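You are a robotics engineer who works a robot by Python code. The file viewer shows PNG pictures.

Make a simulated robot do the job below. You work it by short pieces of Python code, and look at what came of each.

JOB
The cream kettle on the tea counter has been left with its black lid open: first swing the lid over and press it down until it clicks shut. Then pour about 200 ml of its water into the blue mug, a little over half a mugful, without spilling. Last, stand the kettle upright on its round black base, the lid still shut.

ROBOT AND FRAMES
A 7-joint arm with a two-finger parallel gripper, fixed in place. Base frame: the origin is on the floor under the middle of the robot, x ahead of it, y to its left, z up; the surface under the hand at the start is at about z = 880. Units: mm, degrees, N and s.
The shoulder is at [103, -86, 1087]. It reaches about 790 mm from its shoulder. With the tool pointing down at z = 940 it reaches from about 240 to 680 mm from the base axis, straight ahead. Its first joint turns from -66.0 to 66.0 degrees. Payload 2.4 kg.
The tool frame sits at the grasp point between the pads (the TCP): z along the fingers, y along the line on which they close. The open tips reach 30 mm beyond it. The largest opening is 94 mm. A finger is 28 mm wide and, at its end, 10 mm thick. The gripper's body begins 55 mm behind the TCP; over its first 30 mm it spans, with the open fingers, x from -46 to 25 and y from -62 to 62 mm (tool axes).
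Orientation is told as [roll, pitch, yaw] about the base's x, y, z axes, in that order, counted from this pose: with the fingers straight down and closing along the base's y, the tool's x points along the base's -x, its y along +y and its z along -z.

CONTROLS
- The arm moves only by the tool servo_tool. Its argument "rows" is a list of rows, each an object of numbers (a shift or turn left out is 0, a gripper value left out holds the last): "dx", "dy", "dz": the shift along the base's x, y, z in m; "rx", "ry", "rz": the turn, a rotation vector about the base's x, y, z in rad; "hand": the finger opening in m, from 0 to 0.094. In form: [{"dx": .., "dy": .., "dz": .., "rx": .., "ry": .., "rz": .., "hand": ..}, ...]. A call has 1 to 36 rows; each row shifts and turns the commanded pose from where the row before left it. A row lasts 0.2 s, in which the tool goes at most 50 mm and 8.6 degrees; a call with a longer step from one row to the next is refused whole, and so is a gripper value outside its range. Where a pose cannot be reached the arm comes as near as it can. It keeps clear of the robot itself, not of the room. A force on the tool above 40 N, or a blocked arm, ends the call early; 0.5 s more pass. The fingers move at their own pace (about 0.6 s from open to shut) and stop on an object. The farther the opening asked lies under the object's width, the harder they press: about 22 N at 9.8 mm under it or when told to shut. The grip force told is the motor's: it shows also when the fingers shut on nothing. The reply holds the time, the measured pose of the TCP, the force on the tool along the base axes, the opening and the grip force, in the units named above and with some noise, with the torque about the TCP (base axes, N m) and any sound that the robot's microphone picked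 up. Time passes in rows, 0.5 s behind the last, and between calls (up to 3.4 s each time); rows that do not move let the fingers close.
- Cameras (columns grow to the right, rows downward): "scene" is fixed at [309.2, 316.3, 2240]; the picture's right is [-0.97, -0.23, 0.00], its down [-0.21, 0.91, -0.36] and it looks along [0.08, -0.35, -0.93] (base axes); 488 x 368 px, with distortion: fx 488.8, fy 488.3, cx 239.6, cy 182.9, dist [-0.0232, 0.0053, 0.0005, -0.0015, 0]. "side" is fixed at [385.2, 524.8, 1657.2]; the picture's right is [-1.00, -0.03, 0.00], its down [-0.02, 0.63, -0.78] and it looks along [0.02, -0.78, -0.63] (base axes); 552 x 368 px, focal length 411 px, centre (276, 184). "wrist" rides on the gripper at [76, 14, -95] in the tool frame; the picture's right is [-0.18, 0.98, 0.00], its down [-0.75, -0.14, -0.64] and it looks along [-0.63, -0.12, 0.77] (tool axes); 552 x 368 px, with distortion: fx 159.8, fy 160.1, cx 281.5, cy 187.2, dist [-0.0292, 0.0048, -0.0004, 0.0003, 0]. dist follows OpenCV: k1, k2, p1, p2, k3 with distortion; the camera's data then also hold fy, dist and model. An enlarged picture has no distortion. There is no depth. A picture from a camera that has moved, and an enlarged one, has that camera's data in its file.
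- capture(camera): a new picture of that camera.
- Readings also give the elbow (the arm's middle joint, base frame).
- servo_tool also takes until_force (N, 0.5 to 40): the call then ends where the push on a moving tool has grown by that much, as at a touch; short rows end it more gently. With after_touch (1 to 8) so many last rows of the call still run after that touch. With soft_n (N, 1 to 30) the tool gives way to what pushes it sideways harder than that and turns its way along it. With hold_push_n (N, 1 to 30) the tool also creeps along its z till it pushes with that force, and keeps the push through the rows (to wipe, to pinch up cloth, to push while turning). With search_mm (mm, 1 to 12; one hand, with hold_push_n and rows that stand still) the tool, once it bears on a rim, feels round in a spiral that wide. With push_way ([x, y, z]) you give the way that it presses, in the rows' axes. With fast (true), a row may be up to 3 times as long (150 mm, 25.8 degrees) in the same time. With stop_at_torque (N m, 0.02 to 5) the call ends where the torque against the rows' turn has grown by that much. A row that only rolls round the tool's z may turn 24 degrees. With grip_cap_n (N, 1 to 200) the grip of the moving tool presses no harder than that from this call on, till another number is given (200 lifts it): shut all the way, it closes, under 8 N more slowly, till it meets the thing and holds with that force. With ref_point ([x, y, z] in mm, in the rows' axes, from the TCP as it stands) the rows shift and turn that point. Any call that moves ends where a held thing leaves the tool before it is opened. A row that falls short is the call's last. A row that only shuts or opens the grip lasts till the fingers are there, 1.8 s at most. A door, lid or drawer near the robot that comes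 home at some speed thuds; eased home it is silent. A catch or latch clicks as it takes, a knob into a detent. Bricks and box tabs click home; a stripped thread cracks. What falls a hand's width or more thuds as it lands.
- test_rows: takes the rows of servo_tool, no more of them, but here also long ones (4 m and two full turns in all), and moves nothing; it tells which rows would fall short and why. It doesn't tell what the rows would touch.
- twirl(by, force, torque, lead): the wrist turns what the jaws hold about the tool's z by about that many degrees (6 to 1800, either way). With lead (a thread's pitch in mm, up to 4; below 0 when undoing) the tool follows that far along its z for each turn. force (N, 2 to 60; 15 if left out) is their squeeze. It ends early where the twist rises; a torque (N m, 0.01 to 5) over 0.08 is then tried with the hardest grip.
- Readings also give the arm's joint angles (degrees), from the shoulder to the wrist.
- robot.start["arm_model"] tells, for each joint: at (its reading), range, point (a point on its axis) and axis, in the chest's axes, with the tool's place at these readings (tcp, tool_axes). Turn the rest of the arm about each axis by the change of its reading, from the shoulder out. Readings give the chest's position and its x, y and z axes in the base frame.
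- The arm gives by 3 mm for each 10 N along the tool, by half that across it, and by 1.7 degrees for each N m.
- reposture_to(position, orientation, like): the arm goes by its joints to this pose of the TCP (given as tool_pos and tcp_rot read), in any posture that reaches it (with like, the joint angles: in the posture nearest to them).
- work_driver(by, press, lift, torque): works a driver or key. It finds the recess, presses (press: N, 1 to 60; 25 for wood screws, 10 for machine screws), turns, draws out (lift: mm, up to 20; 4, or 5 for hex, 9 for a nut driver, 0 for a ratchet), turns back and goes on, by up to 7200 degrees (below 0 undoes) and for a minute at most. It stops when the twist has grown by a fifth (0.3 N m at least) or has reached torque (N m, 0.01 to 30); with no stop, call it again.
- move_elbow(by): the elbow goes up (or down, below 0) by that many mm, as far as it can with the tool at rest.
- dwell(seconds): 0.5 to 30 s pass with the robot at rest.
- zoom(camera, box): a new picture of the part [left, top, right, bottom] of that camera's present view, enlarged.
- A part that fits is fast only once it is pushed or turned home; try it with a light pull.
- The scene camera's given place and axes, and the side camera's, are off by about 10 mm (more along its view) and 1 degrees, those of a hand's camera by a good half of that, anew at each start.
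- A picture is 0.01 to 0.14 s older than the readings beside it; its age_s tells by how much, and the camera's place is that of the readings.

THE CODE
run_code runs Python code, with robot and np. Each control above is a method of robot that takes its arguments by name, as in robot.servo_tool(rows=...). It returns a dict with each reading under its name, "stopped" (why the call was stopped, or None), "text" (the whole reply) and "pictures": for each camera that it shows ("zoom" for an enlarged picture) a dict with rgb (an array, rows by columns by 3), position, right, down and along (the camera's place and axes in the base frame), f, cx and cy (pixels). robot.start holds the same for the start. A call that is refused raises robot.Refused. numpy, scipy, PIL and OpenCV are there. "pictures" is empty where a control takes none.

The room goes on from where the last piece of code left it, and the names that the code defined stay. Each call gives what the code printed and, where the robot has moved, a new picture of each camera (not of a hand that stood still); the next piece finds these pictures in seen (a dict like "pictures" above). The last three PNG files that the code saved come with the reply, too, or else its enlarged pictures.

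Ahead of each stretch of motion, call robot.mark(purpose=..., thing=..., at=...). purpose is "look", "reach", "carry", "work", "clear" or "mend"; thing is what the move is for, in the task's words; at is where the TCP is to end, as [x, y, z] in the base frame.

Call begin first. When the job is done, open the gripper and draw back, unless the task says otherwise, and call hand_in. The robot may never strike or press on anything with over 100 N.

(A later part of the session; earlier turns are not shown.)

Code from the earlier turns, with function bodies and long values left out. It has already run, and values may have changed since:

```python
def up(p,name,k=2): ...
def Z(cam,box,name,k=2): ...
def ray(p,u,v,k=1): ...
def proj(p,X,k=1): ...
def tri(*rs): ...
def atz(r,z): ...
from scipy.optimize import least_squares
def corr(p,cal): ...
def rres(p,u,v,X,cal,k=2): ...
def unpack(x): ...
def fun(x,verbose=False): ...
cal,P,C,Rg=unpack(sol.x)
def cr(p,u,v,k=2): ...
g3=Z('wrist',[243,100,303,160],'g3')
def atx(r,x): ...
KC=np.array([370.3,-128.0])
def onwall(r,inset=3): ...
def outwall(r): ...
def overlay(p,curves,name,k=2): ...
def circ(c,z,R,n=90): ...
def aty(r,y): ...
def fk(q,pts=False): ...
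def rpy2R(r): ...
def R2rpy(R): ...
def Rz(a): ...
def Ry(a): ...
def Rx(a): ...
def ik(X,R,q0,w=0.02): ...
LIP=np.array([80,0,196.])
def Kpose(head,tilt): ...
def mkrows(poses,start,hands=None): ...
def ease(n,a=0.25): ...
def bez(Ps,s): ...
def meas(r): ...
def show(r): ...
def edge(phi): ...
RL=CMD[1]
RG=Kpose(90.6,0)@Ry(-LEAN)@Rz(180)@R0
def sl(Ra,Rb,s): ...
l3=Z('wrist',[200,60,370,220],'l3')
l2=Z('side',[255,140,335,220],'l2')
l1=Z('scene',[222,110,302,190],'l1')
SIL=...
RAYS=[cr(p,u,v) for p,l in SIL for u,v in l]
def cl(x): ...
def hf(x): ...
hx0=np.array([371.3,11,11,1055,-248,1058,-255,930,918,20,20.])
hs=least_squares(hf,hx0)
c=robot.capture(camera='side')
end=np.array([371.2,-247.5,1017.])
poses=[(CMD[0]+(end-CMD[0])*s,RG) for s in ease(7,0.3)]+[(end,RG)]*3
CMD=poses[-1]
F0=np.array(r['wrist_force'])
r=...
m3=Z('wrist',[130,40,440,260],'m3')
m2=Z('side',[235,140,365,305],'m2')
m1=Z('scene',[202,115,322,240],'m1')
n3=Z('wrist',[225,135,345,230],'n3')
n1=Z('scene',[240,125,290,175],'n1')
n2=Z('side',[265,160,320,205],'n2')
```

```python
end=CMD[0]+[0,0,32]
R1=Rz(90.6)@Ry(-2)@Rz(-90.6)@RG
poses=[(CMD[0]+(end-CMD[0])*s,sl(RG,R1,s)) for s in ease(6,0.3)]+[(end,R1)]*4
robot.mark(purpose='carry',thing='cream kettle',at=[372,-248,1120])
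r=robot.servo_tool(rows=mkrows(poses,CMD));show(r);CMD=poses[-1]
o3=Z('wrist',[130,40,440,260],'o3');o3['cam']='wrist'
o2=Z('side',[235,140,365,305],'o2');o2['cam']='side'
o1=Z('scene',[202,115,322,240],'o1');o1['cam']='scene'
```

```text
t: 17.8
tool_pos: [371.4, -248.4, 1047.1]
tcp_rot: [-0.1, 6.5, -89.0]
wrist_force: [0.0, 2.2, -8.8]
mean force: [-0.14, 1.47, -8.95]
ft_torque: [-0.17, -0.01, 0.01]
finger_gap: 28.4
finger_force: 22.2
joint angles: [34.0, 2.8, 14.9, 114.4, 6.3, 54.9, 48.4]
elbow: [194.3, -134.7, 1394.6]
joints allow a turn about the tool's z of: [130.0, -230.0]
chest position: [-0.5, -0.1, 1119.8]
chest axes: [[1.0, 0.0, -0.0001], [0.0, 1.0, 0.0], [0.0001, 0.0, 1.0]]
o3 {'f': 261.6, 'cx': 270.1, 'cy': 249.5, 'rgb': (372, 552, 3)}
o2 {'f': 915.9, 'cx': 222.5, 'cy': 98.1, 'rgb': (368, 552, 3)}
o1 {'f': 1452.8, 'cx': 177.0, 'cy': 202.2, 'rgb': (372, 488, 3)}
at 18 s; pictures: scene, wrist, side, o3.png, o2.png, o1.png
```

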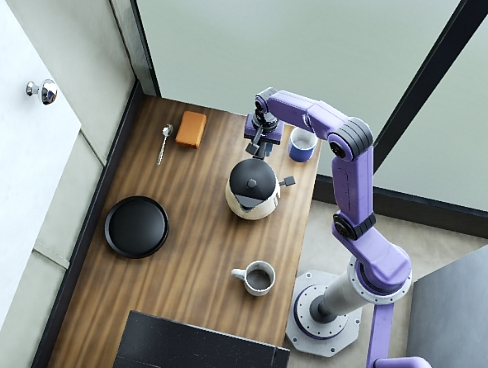

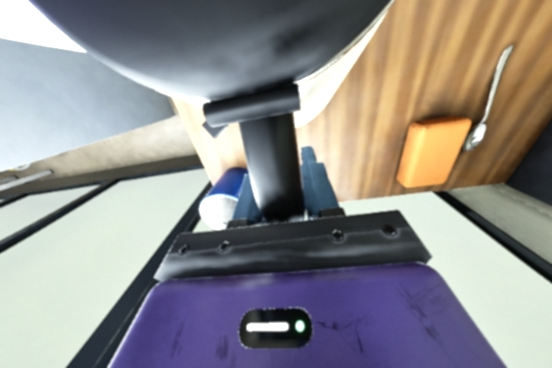

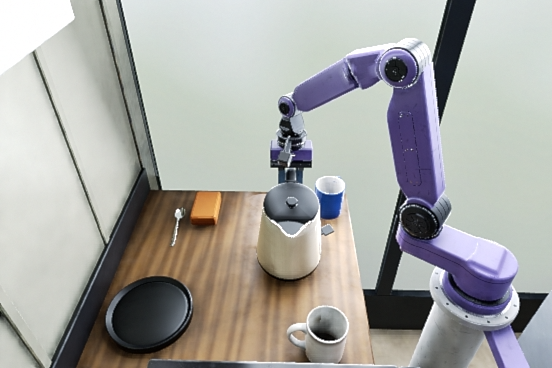

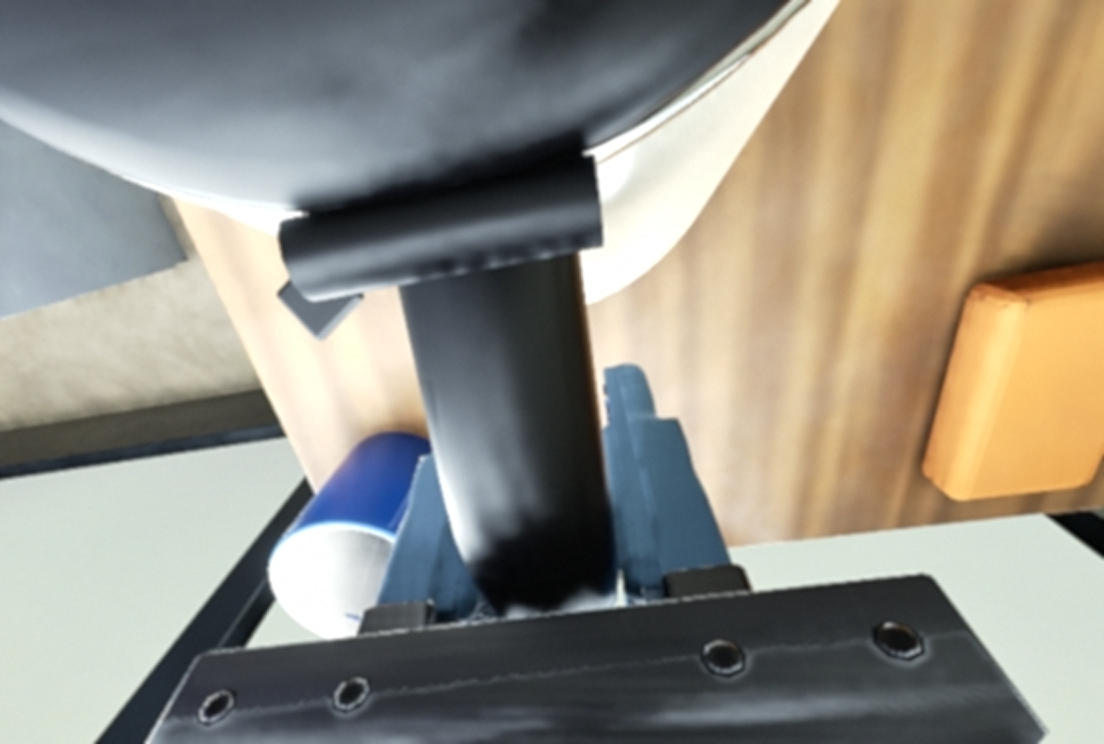

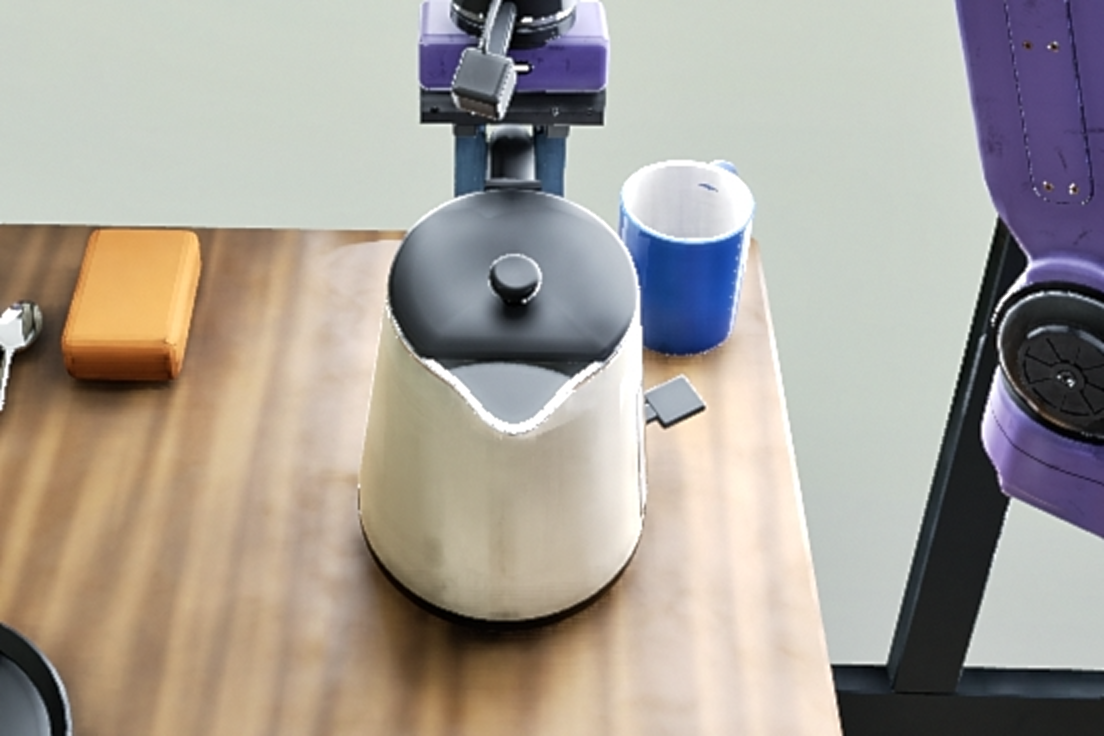

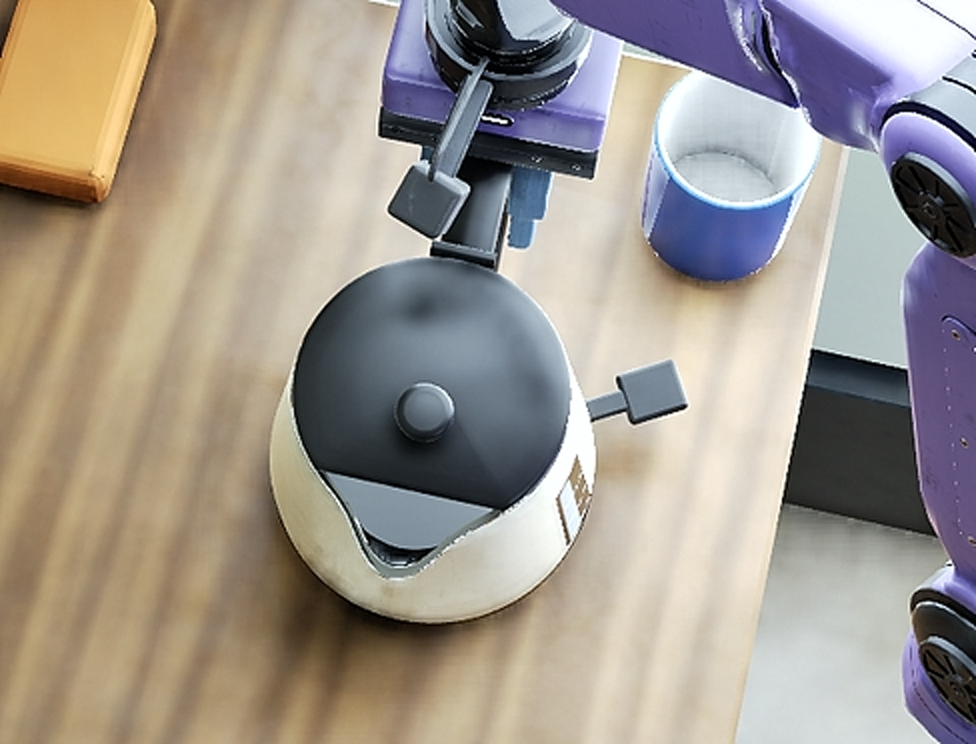

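```python
K0=Kpose(90.6,0);O0=np.r_[KC,880]
def tok(X): return K0.T@(np.array(X)-O0)
KP={'spout':tok(P['spout']),'p1':tok(P['p1']),'p2':tok(P['p2']),'p4':tok(P['p4']),'knob':tok(tri(cr(m1,428,404),cr(m2,514,281))[0])}
print({k:v.round(1) for k,v in KP.items()})
def fitk(obs,x0):
    def f(x):
        K=Rz(x[3])@Ry(x[4])@Rx(x[5]); return np.concatenate([rres(p,u,v,x[:3]+K@KP[n],cal) for n,p,u,v in obs])
    s=least_squares(f,x0);print('pose',s.x.round(1),'res',np.abs(s.fun).max().round(1));return s.x
xk=fitk([('spout',o1,391,576),('spout',o2,514,431),('knob',o1,424,412),('knob',o2,515,279),('p1',o1,674,360),('p2',o1,689,404),('p4',o1,633,420),('p1',o2,681,374),('p2',o2,706,406)],[370,-150,895,90,11,0])
K=Rz(xk[3])@Ry(xk[4])@Rx(xk[5])
print('edge',xk[:3]+K@[77,0,0],'pivot',xk[:3]+K@[-111,0,175])
GB_R=np.array([[1,0,0],[0,0,1.],[0,-1,0]]).T   # tool x=spout, y=up, z=kettle right
GB_p=np.array([-91,-10,112.])
for q0 in ([-30,100,40,120,100,80,-50],[-30,100,40,120,-80,-80,130]):
  q=np.array(q0,float)
  seq=[('pre',O0+[-60,0,0],K0),('grasp',O0,K0),('lift',O0+[0,0,120],K0),('mid',np.r_[280,-220,1000],Kpose(50,10))]
  for t,z in ((30,1140),(55,1060),(70,1005),(85,995)): seq.append((f'pour{t}',np.array([255,-337,z])-Kpose(15,t)@LIP,Kpose(15,t)))
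  seq+=[('mid',np.r_[280,-220,1000],Kpose(50,10)),('base',np.r_[669,14,900],Kpose(90,0))]
  for n,o,Kk in seq:
        q,e=ik(o+Kk@GB_p,Kk@GB_R,q); print(n,(o+Kk@GB_p).round(),q.round(),round(e,1),fk(q,True)[2][5].round(),fk(q,True)[2][3].round())
```

```text
{'spout': array([7.990e+01, 1.000e-01, 1.958e+02]), 'p1': array([-71. , 102.4,  22.7]), 'p2': array([-50.6, 114.3,  22.1]), 'p4': array([-37.4,  89.8,  21.5]), 'knob': array([ 12.9,  -0.7, 220.8])}
pose [ 3.724e+02 -1.652e+02  8.947e+02  9.030e+01  1.150e+01 -5.000e-01] res 1.2
edge [372.0470849  -89.71327631 879.31319669] pivot [ 371.34652316 -238.92837505 1088.36669109]
pre [ 321. -219.  992.] [-32. 120.  56. 122.  91.  90. -88.] 0.0 [ 123. -221.  992.] [ 122. -185. 1260.]
grasp [ 381. -219.  992.] [-35. 111.  57. 119. 103.  89. -85.] 0.0 [ 183. -221.  992.] [ 172. -174. 1258.]
lift [ 381. -219. 1112.] [-36. 112.  33. 124. 103.  85. -68.] 0.0 [ 183. -221. 1112.] [ 152.  -96. 1349.]
mid [ 243. -280. 1126.] [-32. 128.  22. 144. 124.  82. -88.] 0.0 [  91. -153. 1126.] [ 100.  -61. 1380.]
pour30 [  74. -396. 1153.] [ -15.  129.   20.  135.  138.   71. -104.] 0.0 [  23. -205. 1153.] [  79.  -78. 1385.]
pour55 [  96. -390. 1152.] [ -17.  126.   19.  137.  144.   70. -131.] 0.0 [  45. -199. 1152.] [  89.  -73. 1387.]
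pour70 [ 125. -382. 1137.] [ -20.  122.   21.  140.  151.   73. -151.] 0.0 [  74. -191. 1137.] [  98.  -80. 1382.]
pour85 [ 162. -372. 1158.] [ -23.  116.   15.  141.  161.   68. -167.] 0.0 [ 111. -181. 1158.] [ 118.  -49. 1394.]
mid [ 243. -280. 1126.] [-25. 123.  21. 147. 121.  84. -89.] 0.0 [  91. -153. 1126.] [ 103.  -70. 1383.]
base [ 679.  -77. 1012.] [-42.  65.  61.  91. 154.  65. -78.] 0.0 [ 481.  -77. 1012.] [ 345.  -17. 1237.]
pre [ 321. -219.  992.] [-32. 120.  56. 122. -89. -90.  92.] 0.0 [ 123. -221.  992.] [ 122. -186. 1260.]
grasp [ 381. -219.  992.] [-35. 111.  57. 119. -77. -89.  95.] 0.0 [ 183. -221.  992.] [ 171. -174. 1258.]
lift [ 381. -219. 1112.] [-36. 112.  33. 124. -77. -85. 112.] 0.0 [ 183. -221. 1112.] [ 152.  -96. 1349.]
mid [ 243. -280. 1126.] [-32. 128.  22. 144. -56. -82.  92.] 0.0 [  91. -153. 1126.] [ 100.  -61. 1380.]
pour30 [  74. -396. 1153.] [-15. 129.  20. 135. -42. -71.  76.] 0.0 [  23. -205. 1153.] [  79.  -78. 1385.]
pour55 [  96. -390. 1152.] [-17. 126.  19. 137. -36. -70.  49.] 0.0 [  45. -199. 1152.] [  89.  -73. 1387.]
pour70 [ 125. -382. 1137.] [-20. 122.  21. 140. -29. -73.  29.] 0.0 [  74. -191. 1137.] [  98.  -80. 1382.]
pour85 [ 162. -372. 1158.] [-23. 116.  15. 141. -19. -68.  13.] 0.0 [ 111. -181. 1158.] [ 118.  -49. 1394.]
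mid [ 243. -280. 1126.] [-25. 123.  21. 147. -59. -84.  91.] 0.0 [  91. -153. 1126.] [ 103.  -70. 1383.]
base [ 679.  -77. 1012.] [-42.  65.  61.  91. -26. -65. 102.] 0.0 [ 481.  -77. 1012.] [ 345.  -18. 1237.]
at 18 s; pictures: none, as the robot has not moved
```

```python
end=np.array([371.2,-247.5,1016.])
poses=[(CMD[0]+(end-CMD[0])*s,sl(CMD[1],RG,s)) for s in ease(9,0.3)]
robot.mark(purpose='mend',thing='cream kettle',at=end.tolist())
r=robot.servo_tool(rows=mkrows(poses,CMD),until_force=18);show(r)
CMD=poses[-1] if not r['stopped'] else meas(r)
o3=Z('wrist',[130,40,440,260],'o3');o3['cam']='wrist'
o2=Z('side',[235,140,365,305],'o2');o2['cam']='side'
o1=Z('scene',[202,115,322,240],'o1');o1['cam']='scene'
```

```text
t: 20.0
tool_pos: [371.6, -247.9, 1016.7]
tcp_rot: [-0.1, 5.1, -89.3]
wrist_force: [1.6, -1.5, -1.5]
ft_torque: [0.07, 0.07, -0.04]
finger_gap: 28.4
finger_force: 22.2
joint angles: [33.4, 3.1, 18.4, 117.5, 5.4, 47.4, 49.1]
elbow: [207.0, -145.3, 1387.0]
joints allow a turn about the tool's z of: [130.0, -230.0]
chest position: [-0.5, -0.1, 1119.8]
chest axes: [[1.0, 0.0, -0.0001], [0.0, 1.0, 0.0], [0.0001, 0.0, 1.0]]
o3 {'f': 261.6, 'cx': 270.1, 'cy': 249.5, 'rgb': (372, 552, 3)}
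o2 {'f': 915.9, 'cx': 222.5, 'cy': 98.1, 'rgb': (368, 552, 3)}
o1 {'f': 1452.8, 'cx': 177.0, 'cy': 202.2, 'rgb': (372, 488, 3)}
at 20 s; pictures: scene, wrist, side, o3.png, o2.png, o1.png
```

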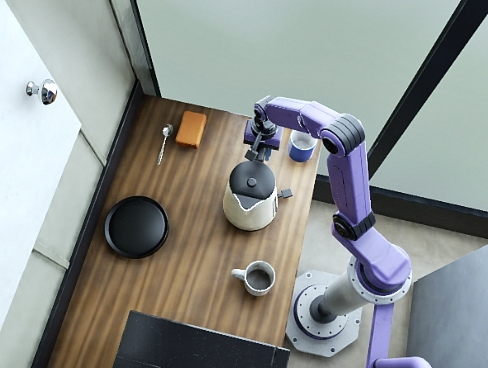

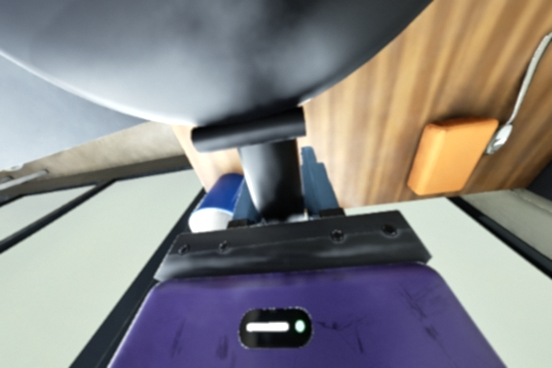

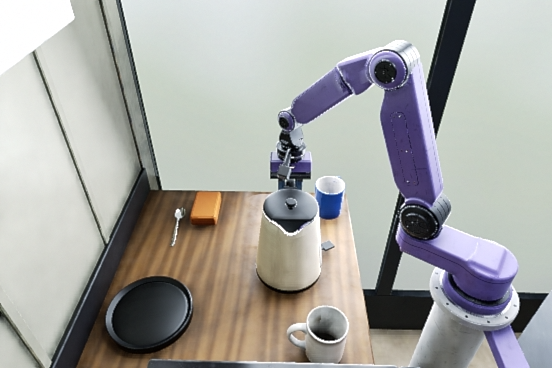

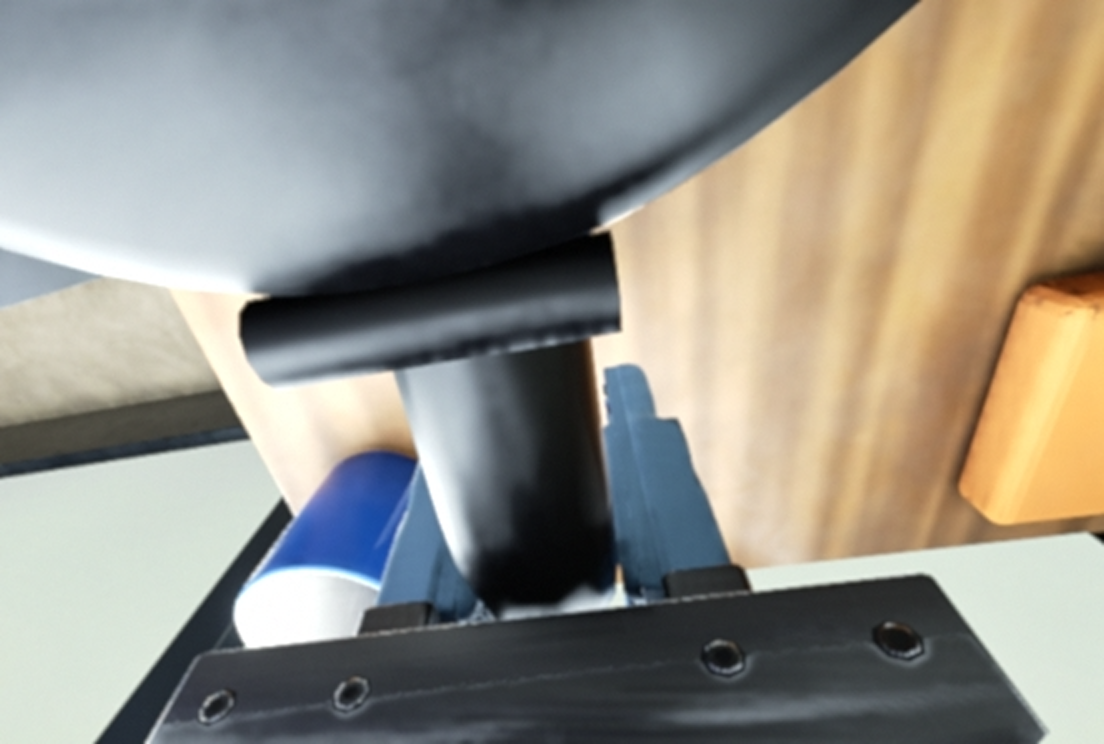

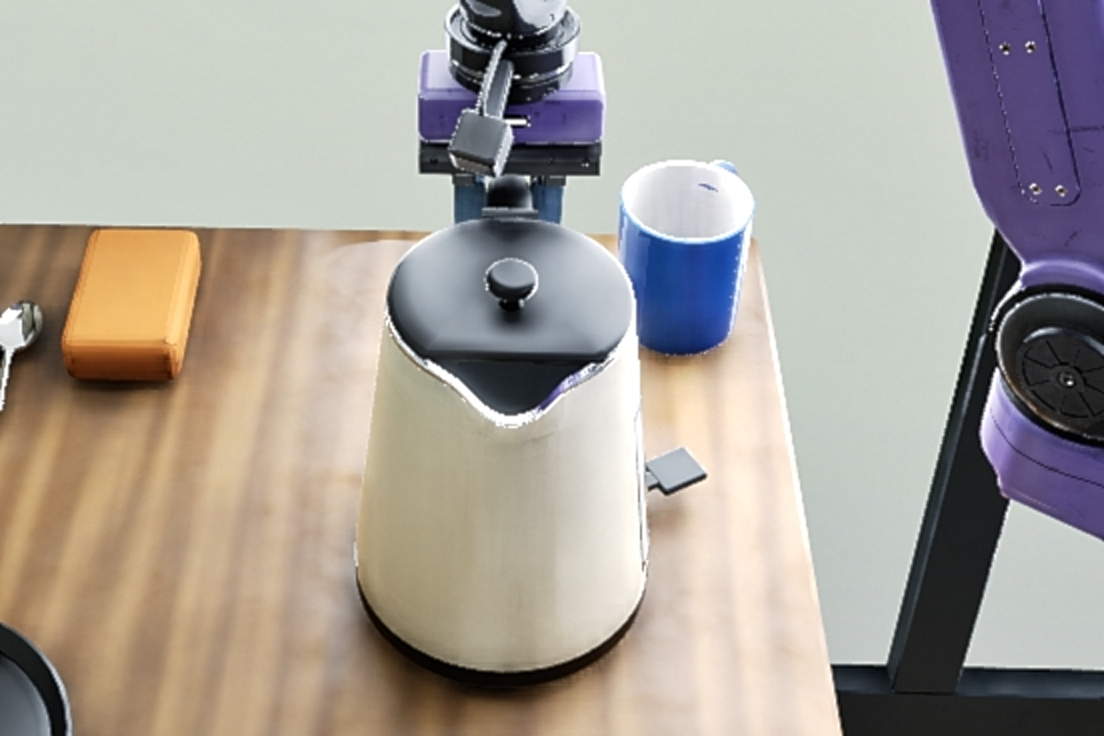

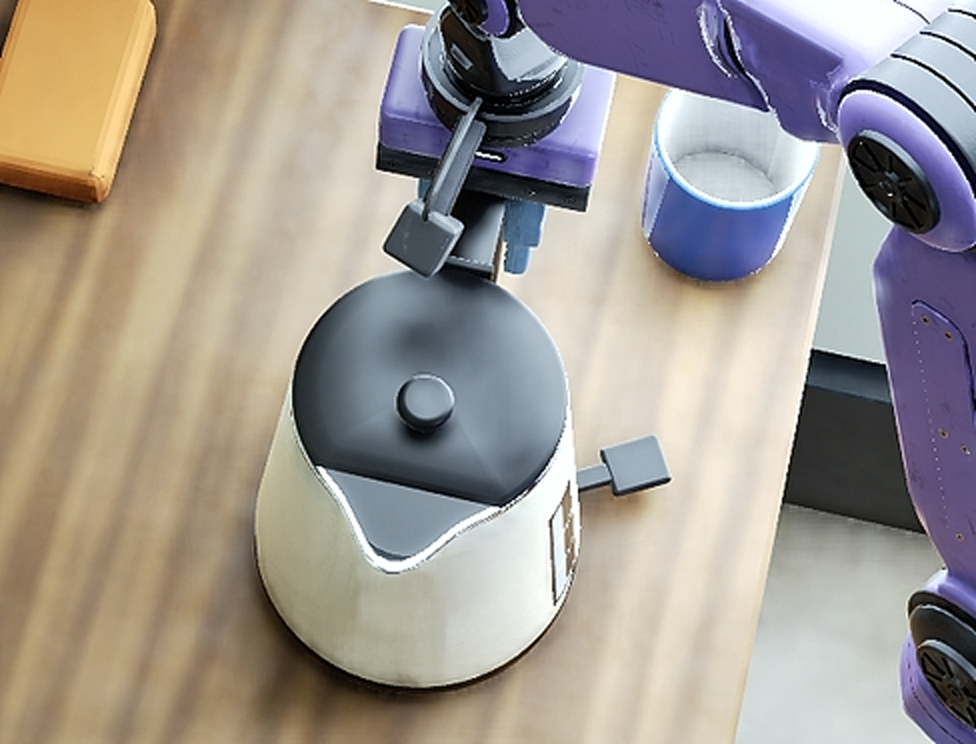

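```python
xk=fitk([('spout',o1,392,569),('spout',o2,511,422),('knob',o1,425,402),('knob',o2,511,279),('p1',o1,654,435),('p2',o1,670,479),('p4',o1,615,493),('p1',o2,683,447),('p2',o2,707,475)],[370,-150,895,90,11,0])
KC1=np.array([371.6,-128.5]);O1=np.r_[KC1,880];K1=Kpose(90.7,0)
qn=np.array(r['joint angles'])
up_p=np.array([368,-254,1150.]);qa,_=ik(up_p,RG,qn)
print(qa.round())
RB=K1@GB_R; print(R2rpy(RB))
for tgt in ([325,-222,1150],[320,-221,1080]):
  for j1 in (-35,-20):
    qb,e=ik(np.array(tgt,float),RB,np.array([j1,85-j1,30,130,-85,-90,110.]));print(tgt,qb.round(),e)
    for s in np.linspace(0,1,9):
        X,M,pp=fk(qa+(qb-qa)*s,True);print('   ',(X+30*M[:,2]).round(),pp[5].round(),pp[3].round())
```

```text
pose [ 3.723e+02 -1.291e+02  8.803e+02  9.040e+01  1.000e-01 -2.000e-01] res 0.7
[ 34.   3.   7. 101.   4.  75.  51.]
[ 90.    0.  -89.3]
[325, -222, 1150] [-33. 120.  25. 127. -88. -89. 119.] 0.0024953598116970116
    [ 368. -251. 1120.] [ 368. -271. 1347.] [ 158. -112. 1406.]
    [ 377. -335. 1098.] [ 358. -284. 1320.] [ 172. -107. 1403.]
    [ 379. -400. 1096.] [ 341. -292. 1293.] [ 181. -103. 1400.]
    [ 382. -440. 1104.] [ 317. -294. 1267.] [ 184.  -98. 1397.]
    [ 390. -448. 1112.] [ 286. -291. 1241.] [ 182.  -93. 1393.]
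    [ 399. -425. 1117.] [ 251. -282. 1217.] [ 174.  -89. 1389.]
    [ 400. -374. 1121.] [ 212. -268. 1193.] [ 161.  -83. 1384.]
    [ 388. -302. 1129.] [ 170. -248. 1171.] [ 143.  -78. 1379.]
    [ 355. -222. 1150.] [ 127. -224. 1150.] [ 119.  -73. 1373.]
[325, -222, 1150] [-20. 109.  21. 133. -90. -90. 115.] 0.0022959539691182317
    [ 368. -251. 1120.] [ 368. -271. 1347.] [ 158. -112. 1406.]
    [ 370. -338. 1097.] [ 353. -287. 1319.] [ 168. -110. 1404.]
    [ 367. -406. 1093.] [ 332. -297. 1291.] [ 175. -108. 1401.]
    [ 367. -446. 1099.] [ 305. -301. 1264.] [ 177. -105. 1399.]
    [ 374. -454. 1105.] [ 273. -299. 1238.] [ 175. -103. 1396.]
    [ 383. -430. 1108.] [ 238. -290. 1213.] [ 169. -100. 1393.]
    [ 388. -378. 1112.] [ 201. -274. 1191.] [ 159.  -96. 1389.]
    [ 381. -304. 1123.] [ 164. -252. 1169.] [ 145.  -91. 1385.]
    [ 355. -222. 1150.] [ 127. -224. 1150.] [ 126.  -85. 1381.]
[320, -221, 1080] [-33. 121.  38. 127. -89. -90. 105.] 0.0018202493479513554
    [ 368. -251. 1120.] [ 368. -271. 1347.] [ 158. -112. 1406.]
    [ 376. -335. 1088.] [ 362. -288. 1310.] [ 178. -113. 1401.]
    [ 376. -400. 1071.] [ 346. -300. 1274.] [ 191. -115. 1395.]
    [ 379. -439. 1062.] [ 322. -305. 1237.] [ 197. -118. 1388.]
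    [ 386. -446. 1053.] [ 290. -303. 1202.] [ 196. -121. 1379.]
    [ 394. -421. 1044.] [ 252. -293. 1169.] [ 187. -124. 1369.]
    [ 395. -368. 1040.] [ 210. -276. 1137.] [ 171. -126. 1358.]
    [ 383. -297. 1050.] [ 167. -253. 1107.] [ 148. -127. 1346.]
    [ 350. -221. 1080.] [ 122. -223. 1080.] [ 119. -127. 1332.]
[320, -221, 1080] [-20. 111.  36. 133. -91. -90. 101.] 0.0024776971855531896
    [ 368. -251. 1120.] [ 368. -271. 1347.] [ 158. -112. 1406.]
    [ 369. -338. 1085.] [ 358. -292. 1308.] [ 175. -116. 1401.]
    [ 364. -405. 1066.] [ 338. -306. 1270.] [ 186. -122. 1396.]
    [ 363. -444. 1054.] [ 310. -313. 1232.] [ 191. -128. 1389.]
    [ 368. -451. 1041.] [ 277. -311. 1197.] [ 190. -134. 1381.]
    [ 377. -425. 1030.] [ 239. -301. 1163.] [ 182. -140. 1372.]
    [ 382. -369. 1027.] [ 200. -282. 1132.] [ 168. -144. 1362.]
    [ 375. -296. 1041.] [ 160. -256. 1104.] [ 148. -147. 1351.]
    [ 350. -221. 1080.] [ 122. -223. 1080.] [ 123. -147. 1339.]
at 20 s; pictures: none, as the robot has not moved
```

```python
up_p=np.array([370,-244,1130.])
robot.mark(purpose='mend',thing='handle of the cream kettle',at=[320,-221,1075])
poses=[CMD]+[(CMD[0]+(up_p-CMD[0])*s,sl(RG,RL,s)) for s in ease(5,0.3)]
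rows=mkrows(poses,CMD);rows[0]={'hand':0.052}
r=robot.servo_tool(rows=rows);show(r);CMD=poses[-1]
if not r['stopped'] and abs(r['wrist_force'][2])<3:
    tgt=np.array([320,-221,1075.])
    qb,e=ik(tgt,RB,np.array([-24,114,37,131,-90,-90,102.]))
    r=robot.reposture_to(position=tgt.tolist(),orientation=R2rpy(RB).tolist(),like=qb.tolist());show(r)
    CMD=(tgt,RB)
```

```text
t: 21.9
tool_pos: [366.7, -243.5, 1128.4]
tcp_rot: [0.1, 0.1, -89.4]
wrist_force: [-0.3, -0.9, -0.2]
ft_torque: [-0.02, 0.02, -0.01]
finger_gap: 52.4
finger_force: 0.0
joint angles: [30.9, 3.9, 4.6, 108.6, 0.1, 66.7, 54.6]
elbow: [159.1, -98.9, 1405.6]
joints allow a turn about the tool's z of: [120.0, -240.0]
chest position: [-0.6, -0.1, 1119.8]
chest axes: [[1.0, 0.0, 0.0], [0.0, 1.0, 0.0], [0.0, 0.0, 1.0]]
t: 26.9
tool_pos: [319.9, -220.1, 1074.3]
tcp_rot: [90.0, -0.2, -89.3]
wrist_force: [-0.4, -0.3, 0.7]
ft_torque: [0.02, -0.01, -0.02]
finger_gap: 52.4
finger_force: 0.1
joint angles: [-20.6, 111.4, 37.3, 132.7, -91.4, -90.1, 99.9]
elbow: [122.4, -150.9, 1336.9]
chest position: [-0.6, -0.1, 1119.8]
chest axes: [[1.0, 0.0, 0.0], [0.0, 1.0, 0.0], [0.0, 0.0, 1.0]]
at 27 s; pictures: scene, wrist, side
```

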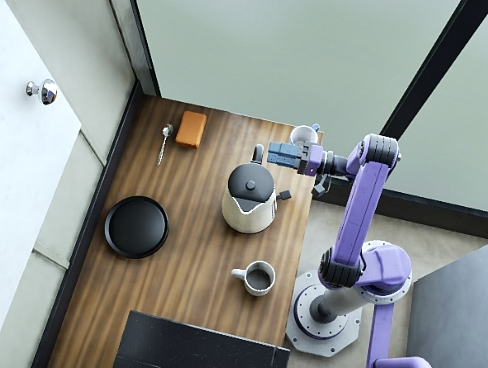

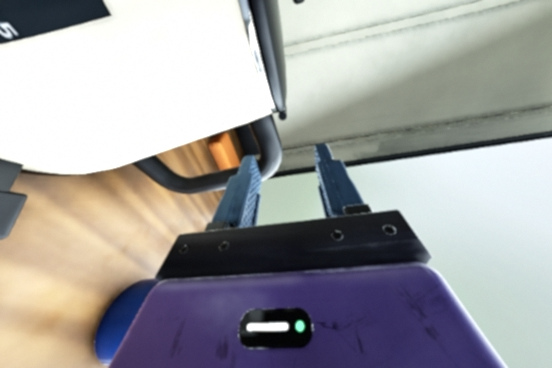

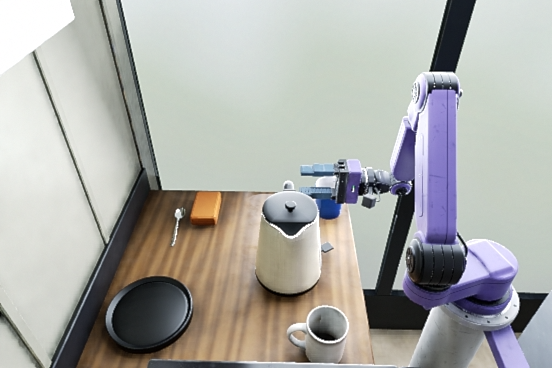

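```python
p3=Z('wrist',[115,85,305,215],'p3');p3['cam']='wrist'
p2=Z('side',[235,140,365,305],'p2');p2['cam']='side'
p1=Z('scene',[202,115,322,240],'p1');p1['cam']='scene'
```

```text
p3 {'f': 443.6, 'cx': 482.3, 'cy': 292.8, 'rgb': (372, 552, 3)}
p2 {'f': 915.9, 'cx': 222.5, 'cy': 98.1, 'rgb': (368, 552, 3)}
p1 {'f': 1452.8, 'cx': 177.0, 'cy': 202.2, 'rgb': (372, 488, 3)}
at 27 s; pictures: p3.png, p2.png, p1.png
```

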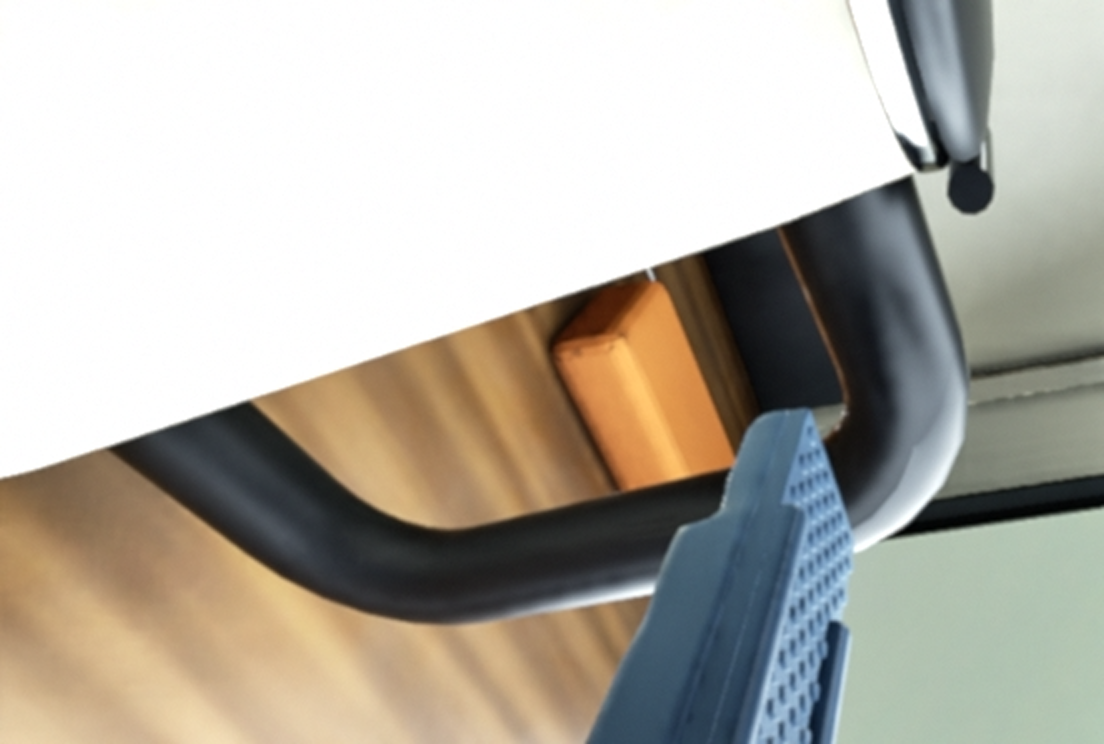

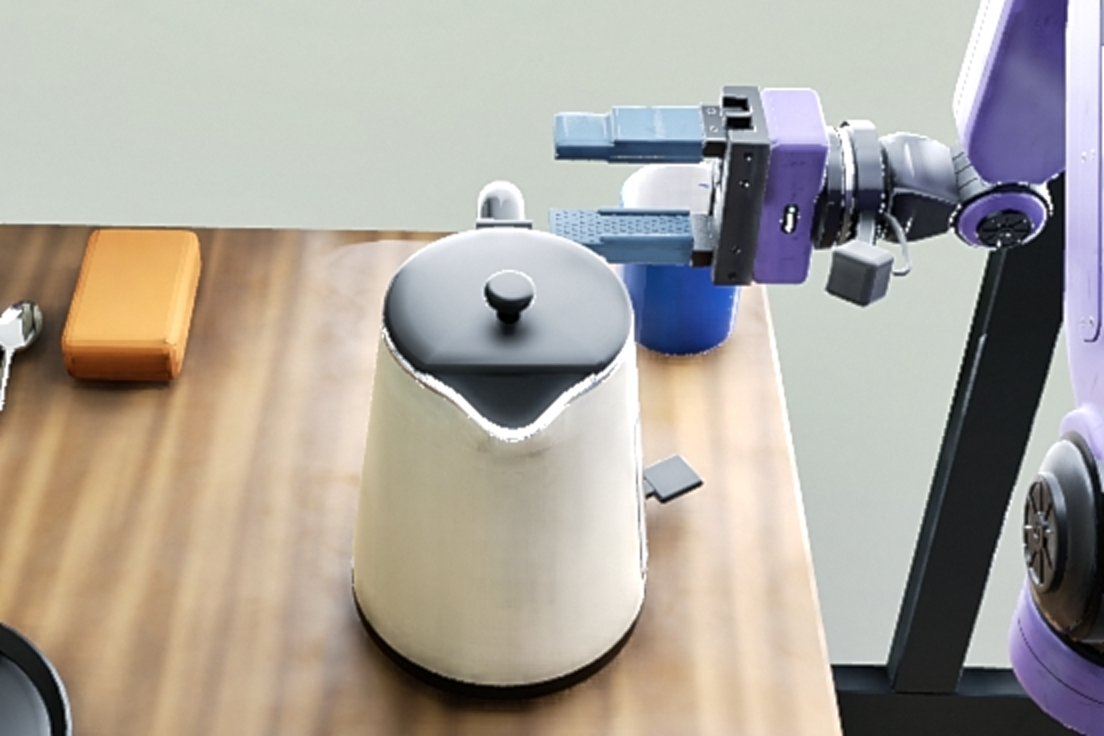

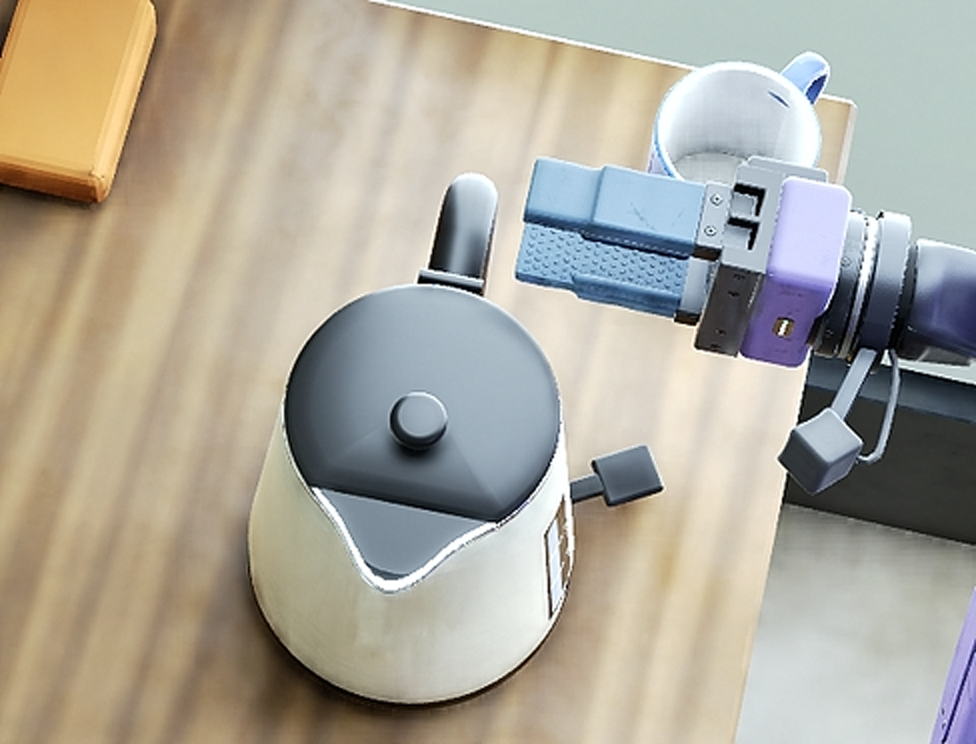

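```python
xk=fitk([('spout',p1,386,587),('spout',p2,513,436),('knob',p1,419,420),('knob',p2,510,291),('p1',p1,646,445),('p2',p1,664,488),('p4',p1,609,503),('p1',p2,678,454),('p2',p2,704,482)],[370,-150,895,90,11,0])
# bias of this fit seen on the untouched kettle
xb=fitk([('spout',m1,394,570),('spout',m2,513,423),('knob',m1,428,404),('knob',m2,514,281),('p1',m1,657,436),('p2',m1,673,480),('p4',m1,618,494),('p1',m2,685,448),('p2',m2,709,476)],[370,-150,895,90,11,0])
O1=O0+np.r_[(xk-xb)[:2],0];H1=90.6+xk[3]-xb[3];K1=Kpose(H1,0);print(O1,H1)
def to0(rr):
    o,d=rr; A=K0@K1.T; return O0+A@(o-O1),A@d
new=[(250,402),(300,452),(370,508),(430,530),(500,520),(600,497),(725,470),(110,449),(200,520),(290,583),(380,617),(450,625),(550,613),(650,597),(890,537),(940,490),(968,410),(955,320),(912,180),(780,228),(815,315),(845,400),(835,432)]
RAYS=[cr(p,u,v) for p,l in SIL for u,v in l]+[to0(cr(p3,u,v)) for u,v in new]
hs=least_squares(hf,hx0);print(hs.x.round(1),hs.fun.round(1))
HC=np.array([tok(x) for x in cl(hs.x)])
print(HC[::10].round(1))
# wall silhouette radius
for u,v in [(900,180),(780,227),(600,287),(400,352),(250,401),(110,448)]:
    o,d=cr(p3,u,v);t=-((o-O1)[:2]@d[:2])/(d[:2]@d[:2]);X=o+t*d;print('wall',round(X[2]-880,1),np.linalg.norm((X-O1)[:2]).round(1))
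q2=Z('side',[295,150,365,210],'q2');q2['cam']='side'
q3=Z('wrist',[300,135,400,225],'q3');q3['cam']='wrist'
```

```text
pose [ 3.739e+02 -1.218e+02  8.805e+02  9.130e+01  4.000e-01 -4.000e-01] res 0.5
pose [ 3.712e+02 -1.298e+02  8.793e+02  9.010e+01  3.000e-01 -3.000e-01] res 0.6
[ 372.9641175  -120.07393365  880.        ] 91.77281709654194
[ 371.2   11.5   10.9 1057.2 -248.2 1062.3 -258.1  927.2  914.7   30.1
   31.1] [ 0.2  0.4 -0.2 -0.5 -1.  -0.8 -1.2 -2.2 -2.1 -1.8 -1.3 -0.8 -0.9 -0.3
  0.1  0.6  2.1  0.7  0.7  0.4  0.8  0.2  0.7  0.5  0.9  1.1  1.1 -0.2
 -0.1 -0.8 -0.3 -0.3 -1.2 -1.5 -0.5  0.5  0.7 -0.3  0.8  0.2 -1.2 -1.
 -0.4  0.  -0.4 -0.7 -1.3 -0.8 -0.8 -1.1  0.6  0.2  0.2  0.1  0.4  1.2
  2.2  2.1  1.4  1.2  0.8  0.7  0.8  0.8  0.7 -0.  -0.   0.  -0.   0.
 -0.   0.1 -0.1 -0.  -0.1  0.2  0.2]
[[-6.200e+01 -3.000e-01  1.772e+02]
 [-6.920e+01 -2.000e-01  1.778e+02]
 [-7.650e+01 -1.000e-01  1.785e+02]
 [-8.370e+01 -0.000e+00  1.791e+02]
 [-9.020e+01  0.000e+00  1.797e+02]
 [-1.037e+02  2.000e-01  1.789e+02]
 [-1.136e+02  3.000e-01  1.738e+02]
 [-1.199e+02  3.000e-01  1.644e+02]
 [-1.224e+02  4.000e-01  1.523e+02]
 [-1.238e+02  4.000e-01  1.333e+02]
 [-1.252e+02  4.000e-01  1.143e+02]
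 [-1.266e+02  4.000e-01  9.530e+01]
 [-1.278e+02  4.000e-01  7.810e+01]
 [-1.268e+02  4.000e-01  6.380e+01]
 [-1.216e+02  4.000e-01  5.270e+01]
 [-1.120e+02  3.000e-01  4.480e+01]
 [-9.980e+01  1.000e-01  4.030e+01]
 [-9.340e+01  1.000e-01  3.890e+01]
 [-8.710e+01  0.000e+00  3.750e+01]
 [-8.070e+01 -1.000e-01  3.600e+01]]
wall 189.4 61.3
wall 170.6 64.4
wall 141.4 67.9
wall 107.2 71.9
wall 80.5 75.1
wall 54.7 78.4
q2 {'f': 2518.7, 'cx': -55.2, 'cy': 208.5, 'rgb': (368, 552, 3)}
q3 {'f': 651.0, 'cx': -7.2, 'cy': 215.7, 'rgb': (372, 552, 3)}
at 27 s; pictures: q2.png, q3.png
```

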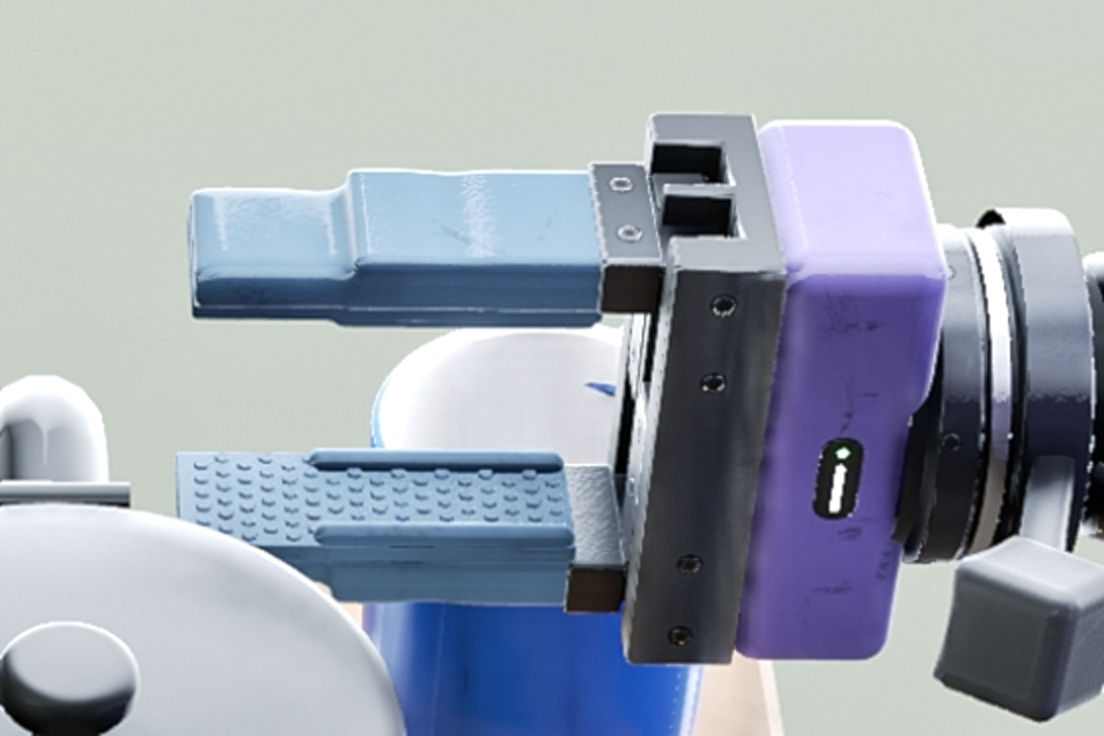

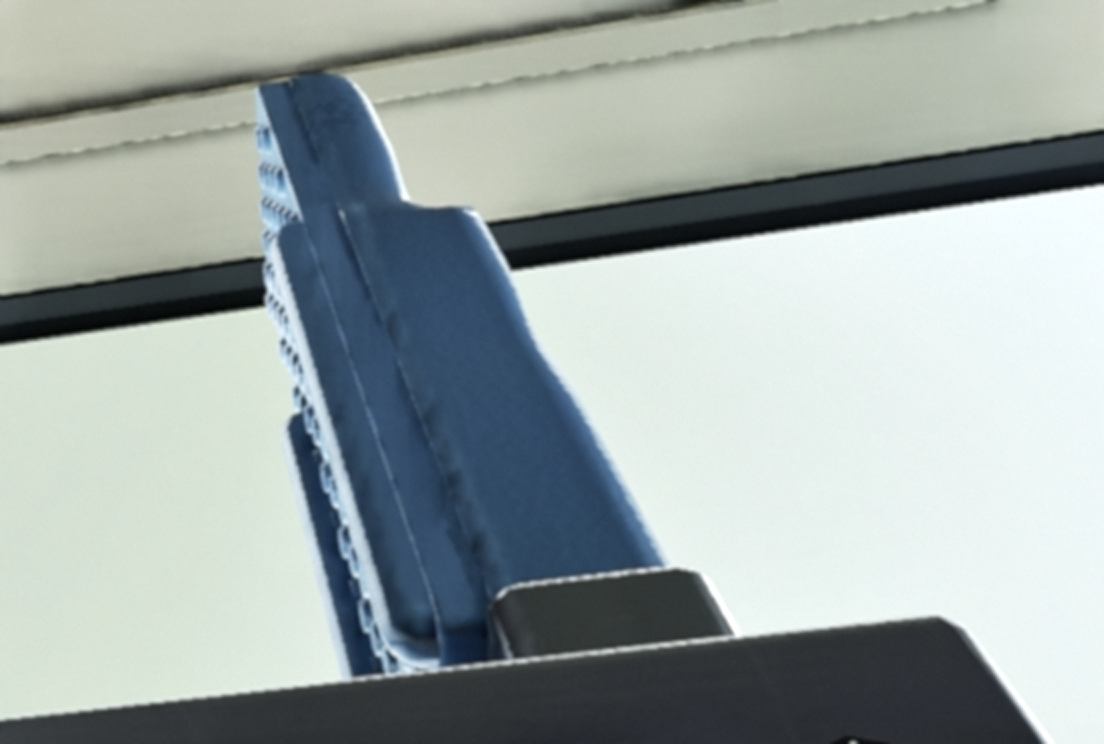

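```python
np.set_printoptions(suppress=True)
O1=np.array([373.3,-121.5,880]);H1=91.6;K1=Kpose(H1,0)
GB_p=np.array([-92,-15,110.5]);RB=K1@GB_R
gp=O1+K1@GB_p;print(gp)
MUG=np.array([263.8,-334.6]);BASE=np.array([669.2,13.8])
HP=15
def lipat(t,z,back=12,h=HP):
    Kk=Kpose(h,t);o=np.r_[MUG-back*np.array([np.cos(np.radians(h)),np.sin(np.radians(h))]),z]-Kk@LIP
    return o+Kk@GB_p,Kk@GB_R
seq=[(gp-65*RB[:,2],RB),(gp,RB),(gp+[0,0,100],RB),(np.array([300,-290,1170.]),Kpose(65,8)@GB_R),(np.array([170,-370,1190.]),Kpose(32,28)@GB_R),lipat(45,1050),lipat(50,1000),lipat(65,995),lipat(75,995),lipat(88,995),lipat(50,1010),(np.array([170,-370,1190.]),Kpose(32,28)@GB_R),(np.array([330,-290,1150.]),Kpose(65,8)@GB_R)]
Kb=Kpose(85,0);seq+=[(np.r_[BASE,950]+Kb@GB_p,Kb@GB_R),(np.r_[BASE,895]+Kb@GB_p,Kb@GB_R)]
q=np.array(r['joint angles'])
for p_,R_ in seq:
    q,e=ik(p_,R_,q);print(p_.round(),q.round(),round(e,1),fk(q,True)[2][5].round())
print(robot.test_rows(rows=mkrows(seq,CMD))['text'])
# volume below lip against tilt
g=np.mgrid[-80:82:2,-80:82:2,15:196:2].reshape(3,-1).T.astype(float)
ang=np.abs(np.arctan2(g[:,1],g[:,0]))
Rin=79+(59.5-79)*(g[:,2]-10)/186-3+21*np.clip((g[:,2]-160)/36,0,1)**1.5*np.clip(1-ang/0.62,0,1)**1.3
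VOX=g[np.hypot(g[:,0],g[:,1])<Rin]
def vol(t):
    up_=Ry(t)[2]; return ((VOX-[78,0,195])@up_<0).sum()*8/1000
print({t:round(vol(t)) for t in range(40,96,4)})
print({h:round((VOX[:,2]<h).sum()*.008) for h in (30,40,44,50,60,72,106)})
```

```text
[ 390.86294249 -213.045306    990.5       ]
[ 326. -215.  990.] [-22. 111.  56. 126. -91. -90.  88.] 0.0 [ 128. -220.  990.]
[ 391. -213.  990.] [-27. 102.  56. 123. -77. -90.  91.] 0.0 [ 193. -219.  990.]
[ 391. -213. 1090.] [-27. 103.  35. 129. -77. -86. 106.] 0.0 [ 193. -219. 1090.]
[ 300. -290. 1170.] [-24. 114.  16. 135. -68. -78. 109.] 0.0 [ 121. -206. 1170.]
[ 170. -370. 1190.] [-16. 121.  10. 137. -52. -68.  87.] 0.0 [  65. -202. 1190.]
[  80. -399. 1111.] [-13. 126.  28. 136. -39. -78.  55.] 0.0 [  29. -208. 1111.]
[  86. -398. 1077.] [-14. 126.  36. 136. -37. -84.  45.] 0.0 [  35. -207. 1077.]
[ 111. -391. 1115.] [-17. 123.  27. 139. -32. -77.  33.] 0.0 [  60. -200. 1115.]
[ 133. -385. 1139.] [-19. 120.  20. 140. -27. -72.  24.] 0.0 [  82. -194. 1139.]
[ 168. -376. 1164.] [-22. 114.  14. 141. -18. -66.  10.] 0.0 [ 116. -185. 1164.]
[  86. -398. 1087.] [-14. 125.  34. 136. -37. -82.  46.] 0.0 [  35. -207. 1087.]
[ 170. -370. 1190.] [-20. 124.  12. 135. -51. -67.  87.] 0.0 [  65. -202. 1190.]
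[ 330. -290. 1150.] [-28. 111.  21. 133. -61. -77. 104.] 0.0 [ 151. -206. 1150.]
[ 676.  -79. 1060.] [-45.  68.  53.  94. -20. -59. 101.] 0.0 [ 479.  -62. 1060.]
[ 676.  -79. 1006.] [-45.  67.  62.  91. -19. -64.  99.] 0.0 [ 479.  -62. 1005.]
every row is in reach
{40: 1732, 44: 1592, 48: 1425, 52: 1222, 56: 1011, 60: 812, 64: 630, 68: 466, 72: 323, 76: 199, 80: 103, 84: 34, 88: 1, 92: 0}
{30: 281, 40: 450, 44: 516, 50: 614, 60: 774, 72: 959, 106: 1450}
at 27 s; pictures: scene, wrist, side
```

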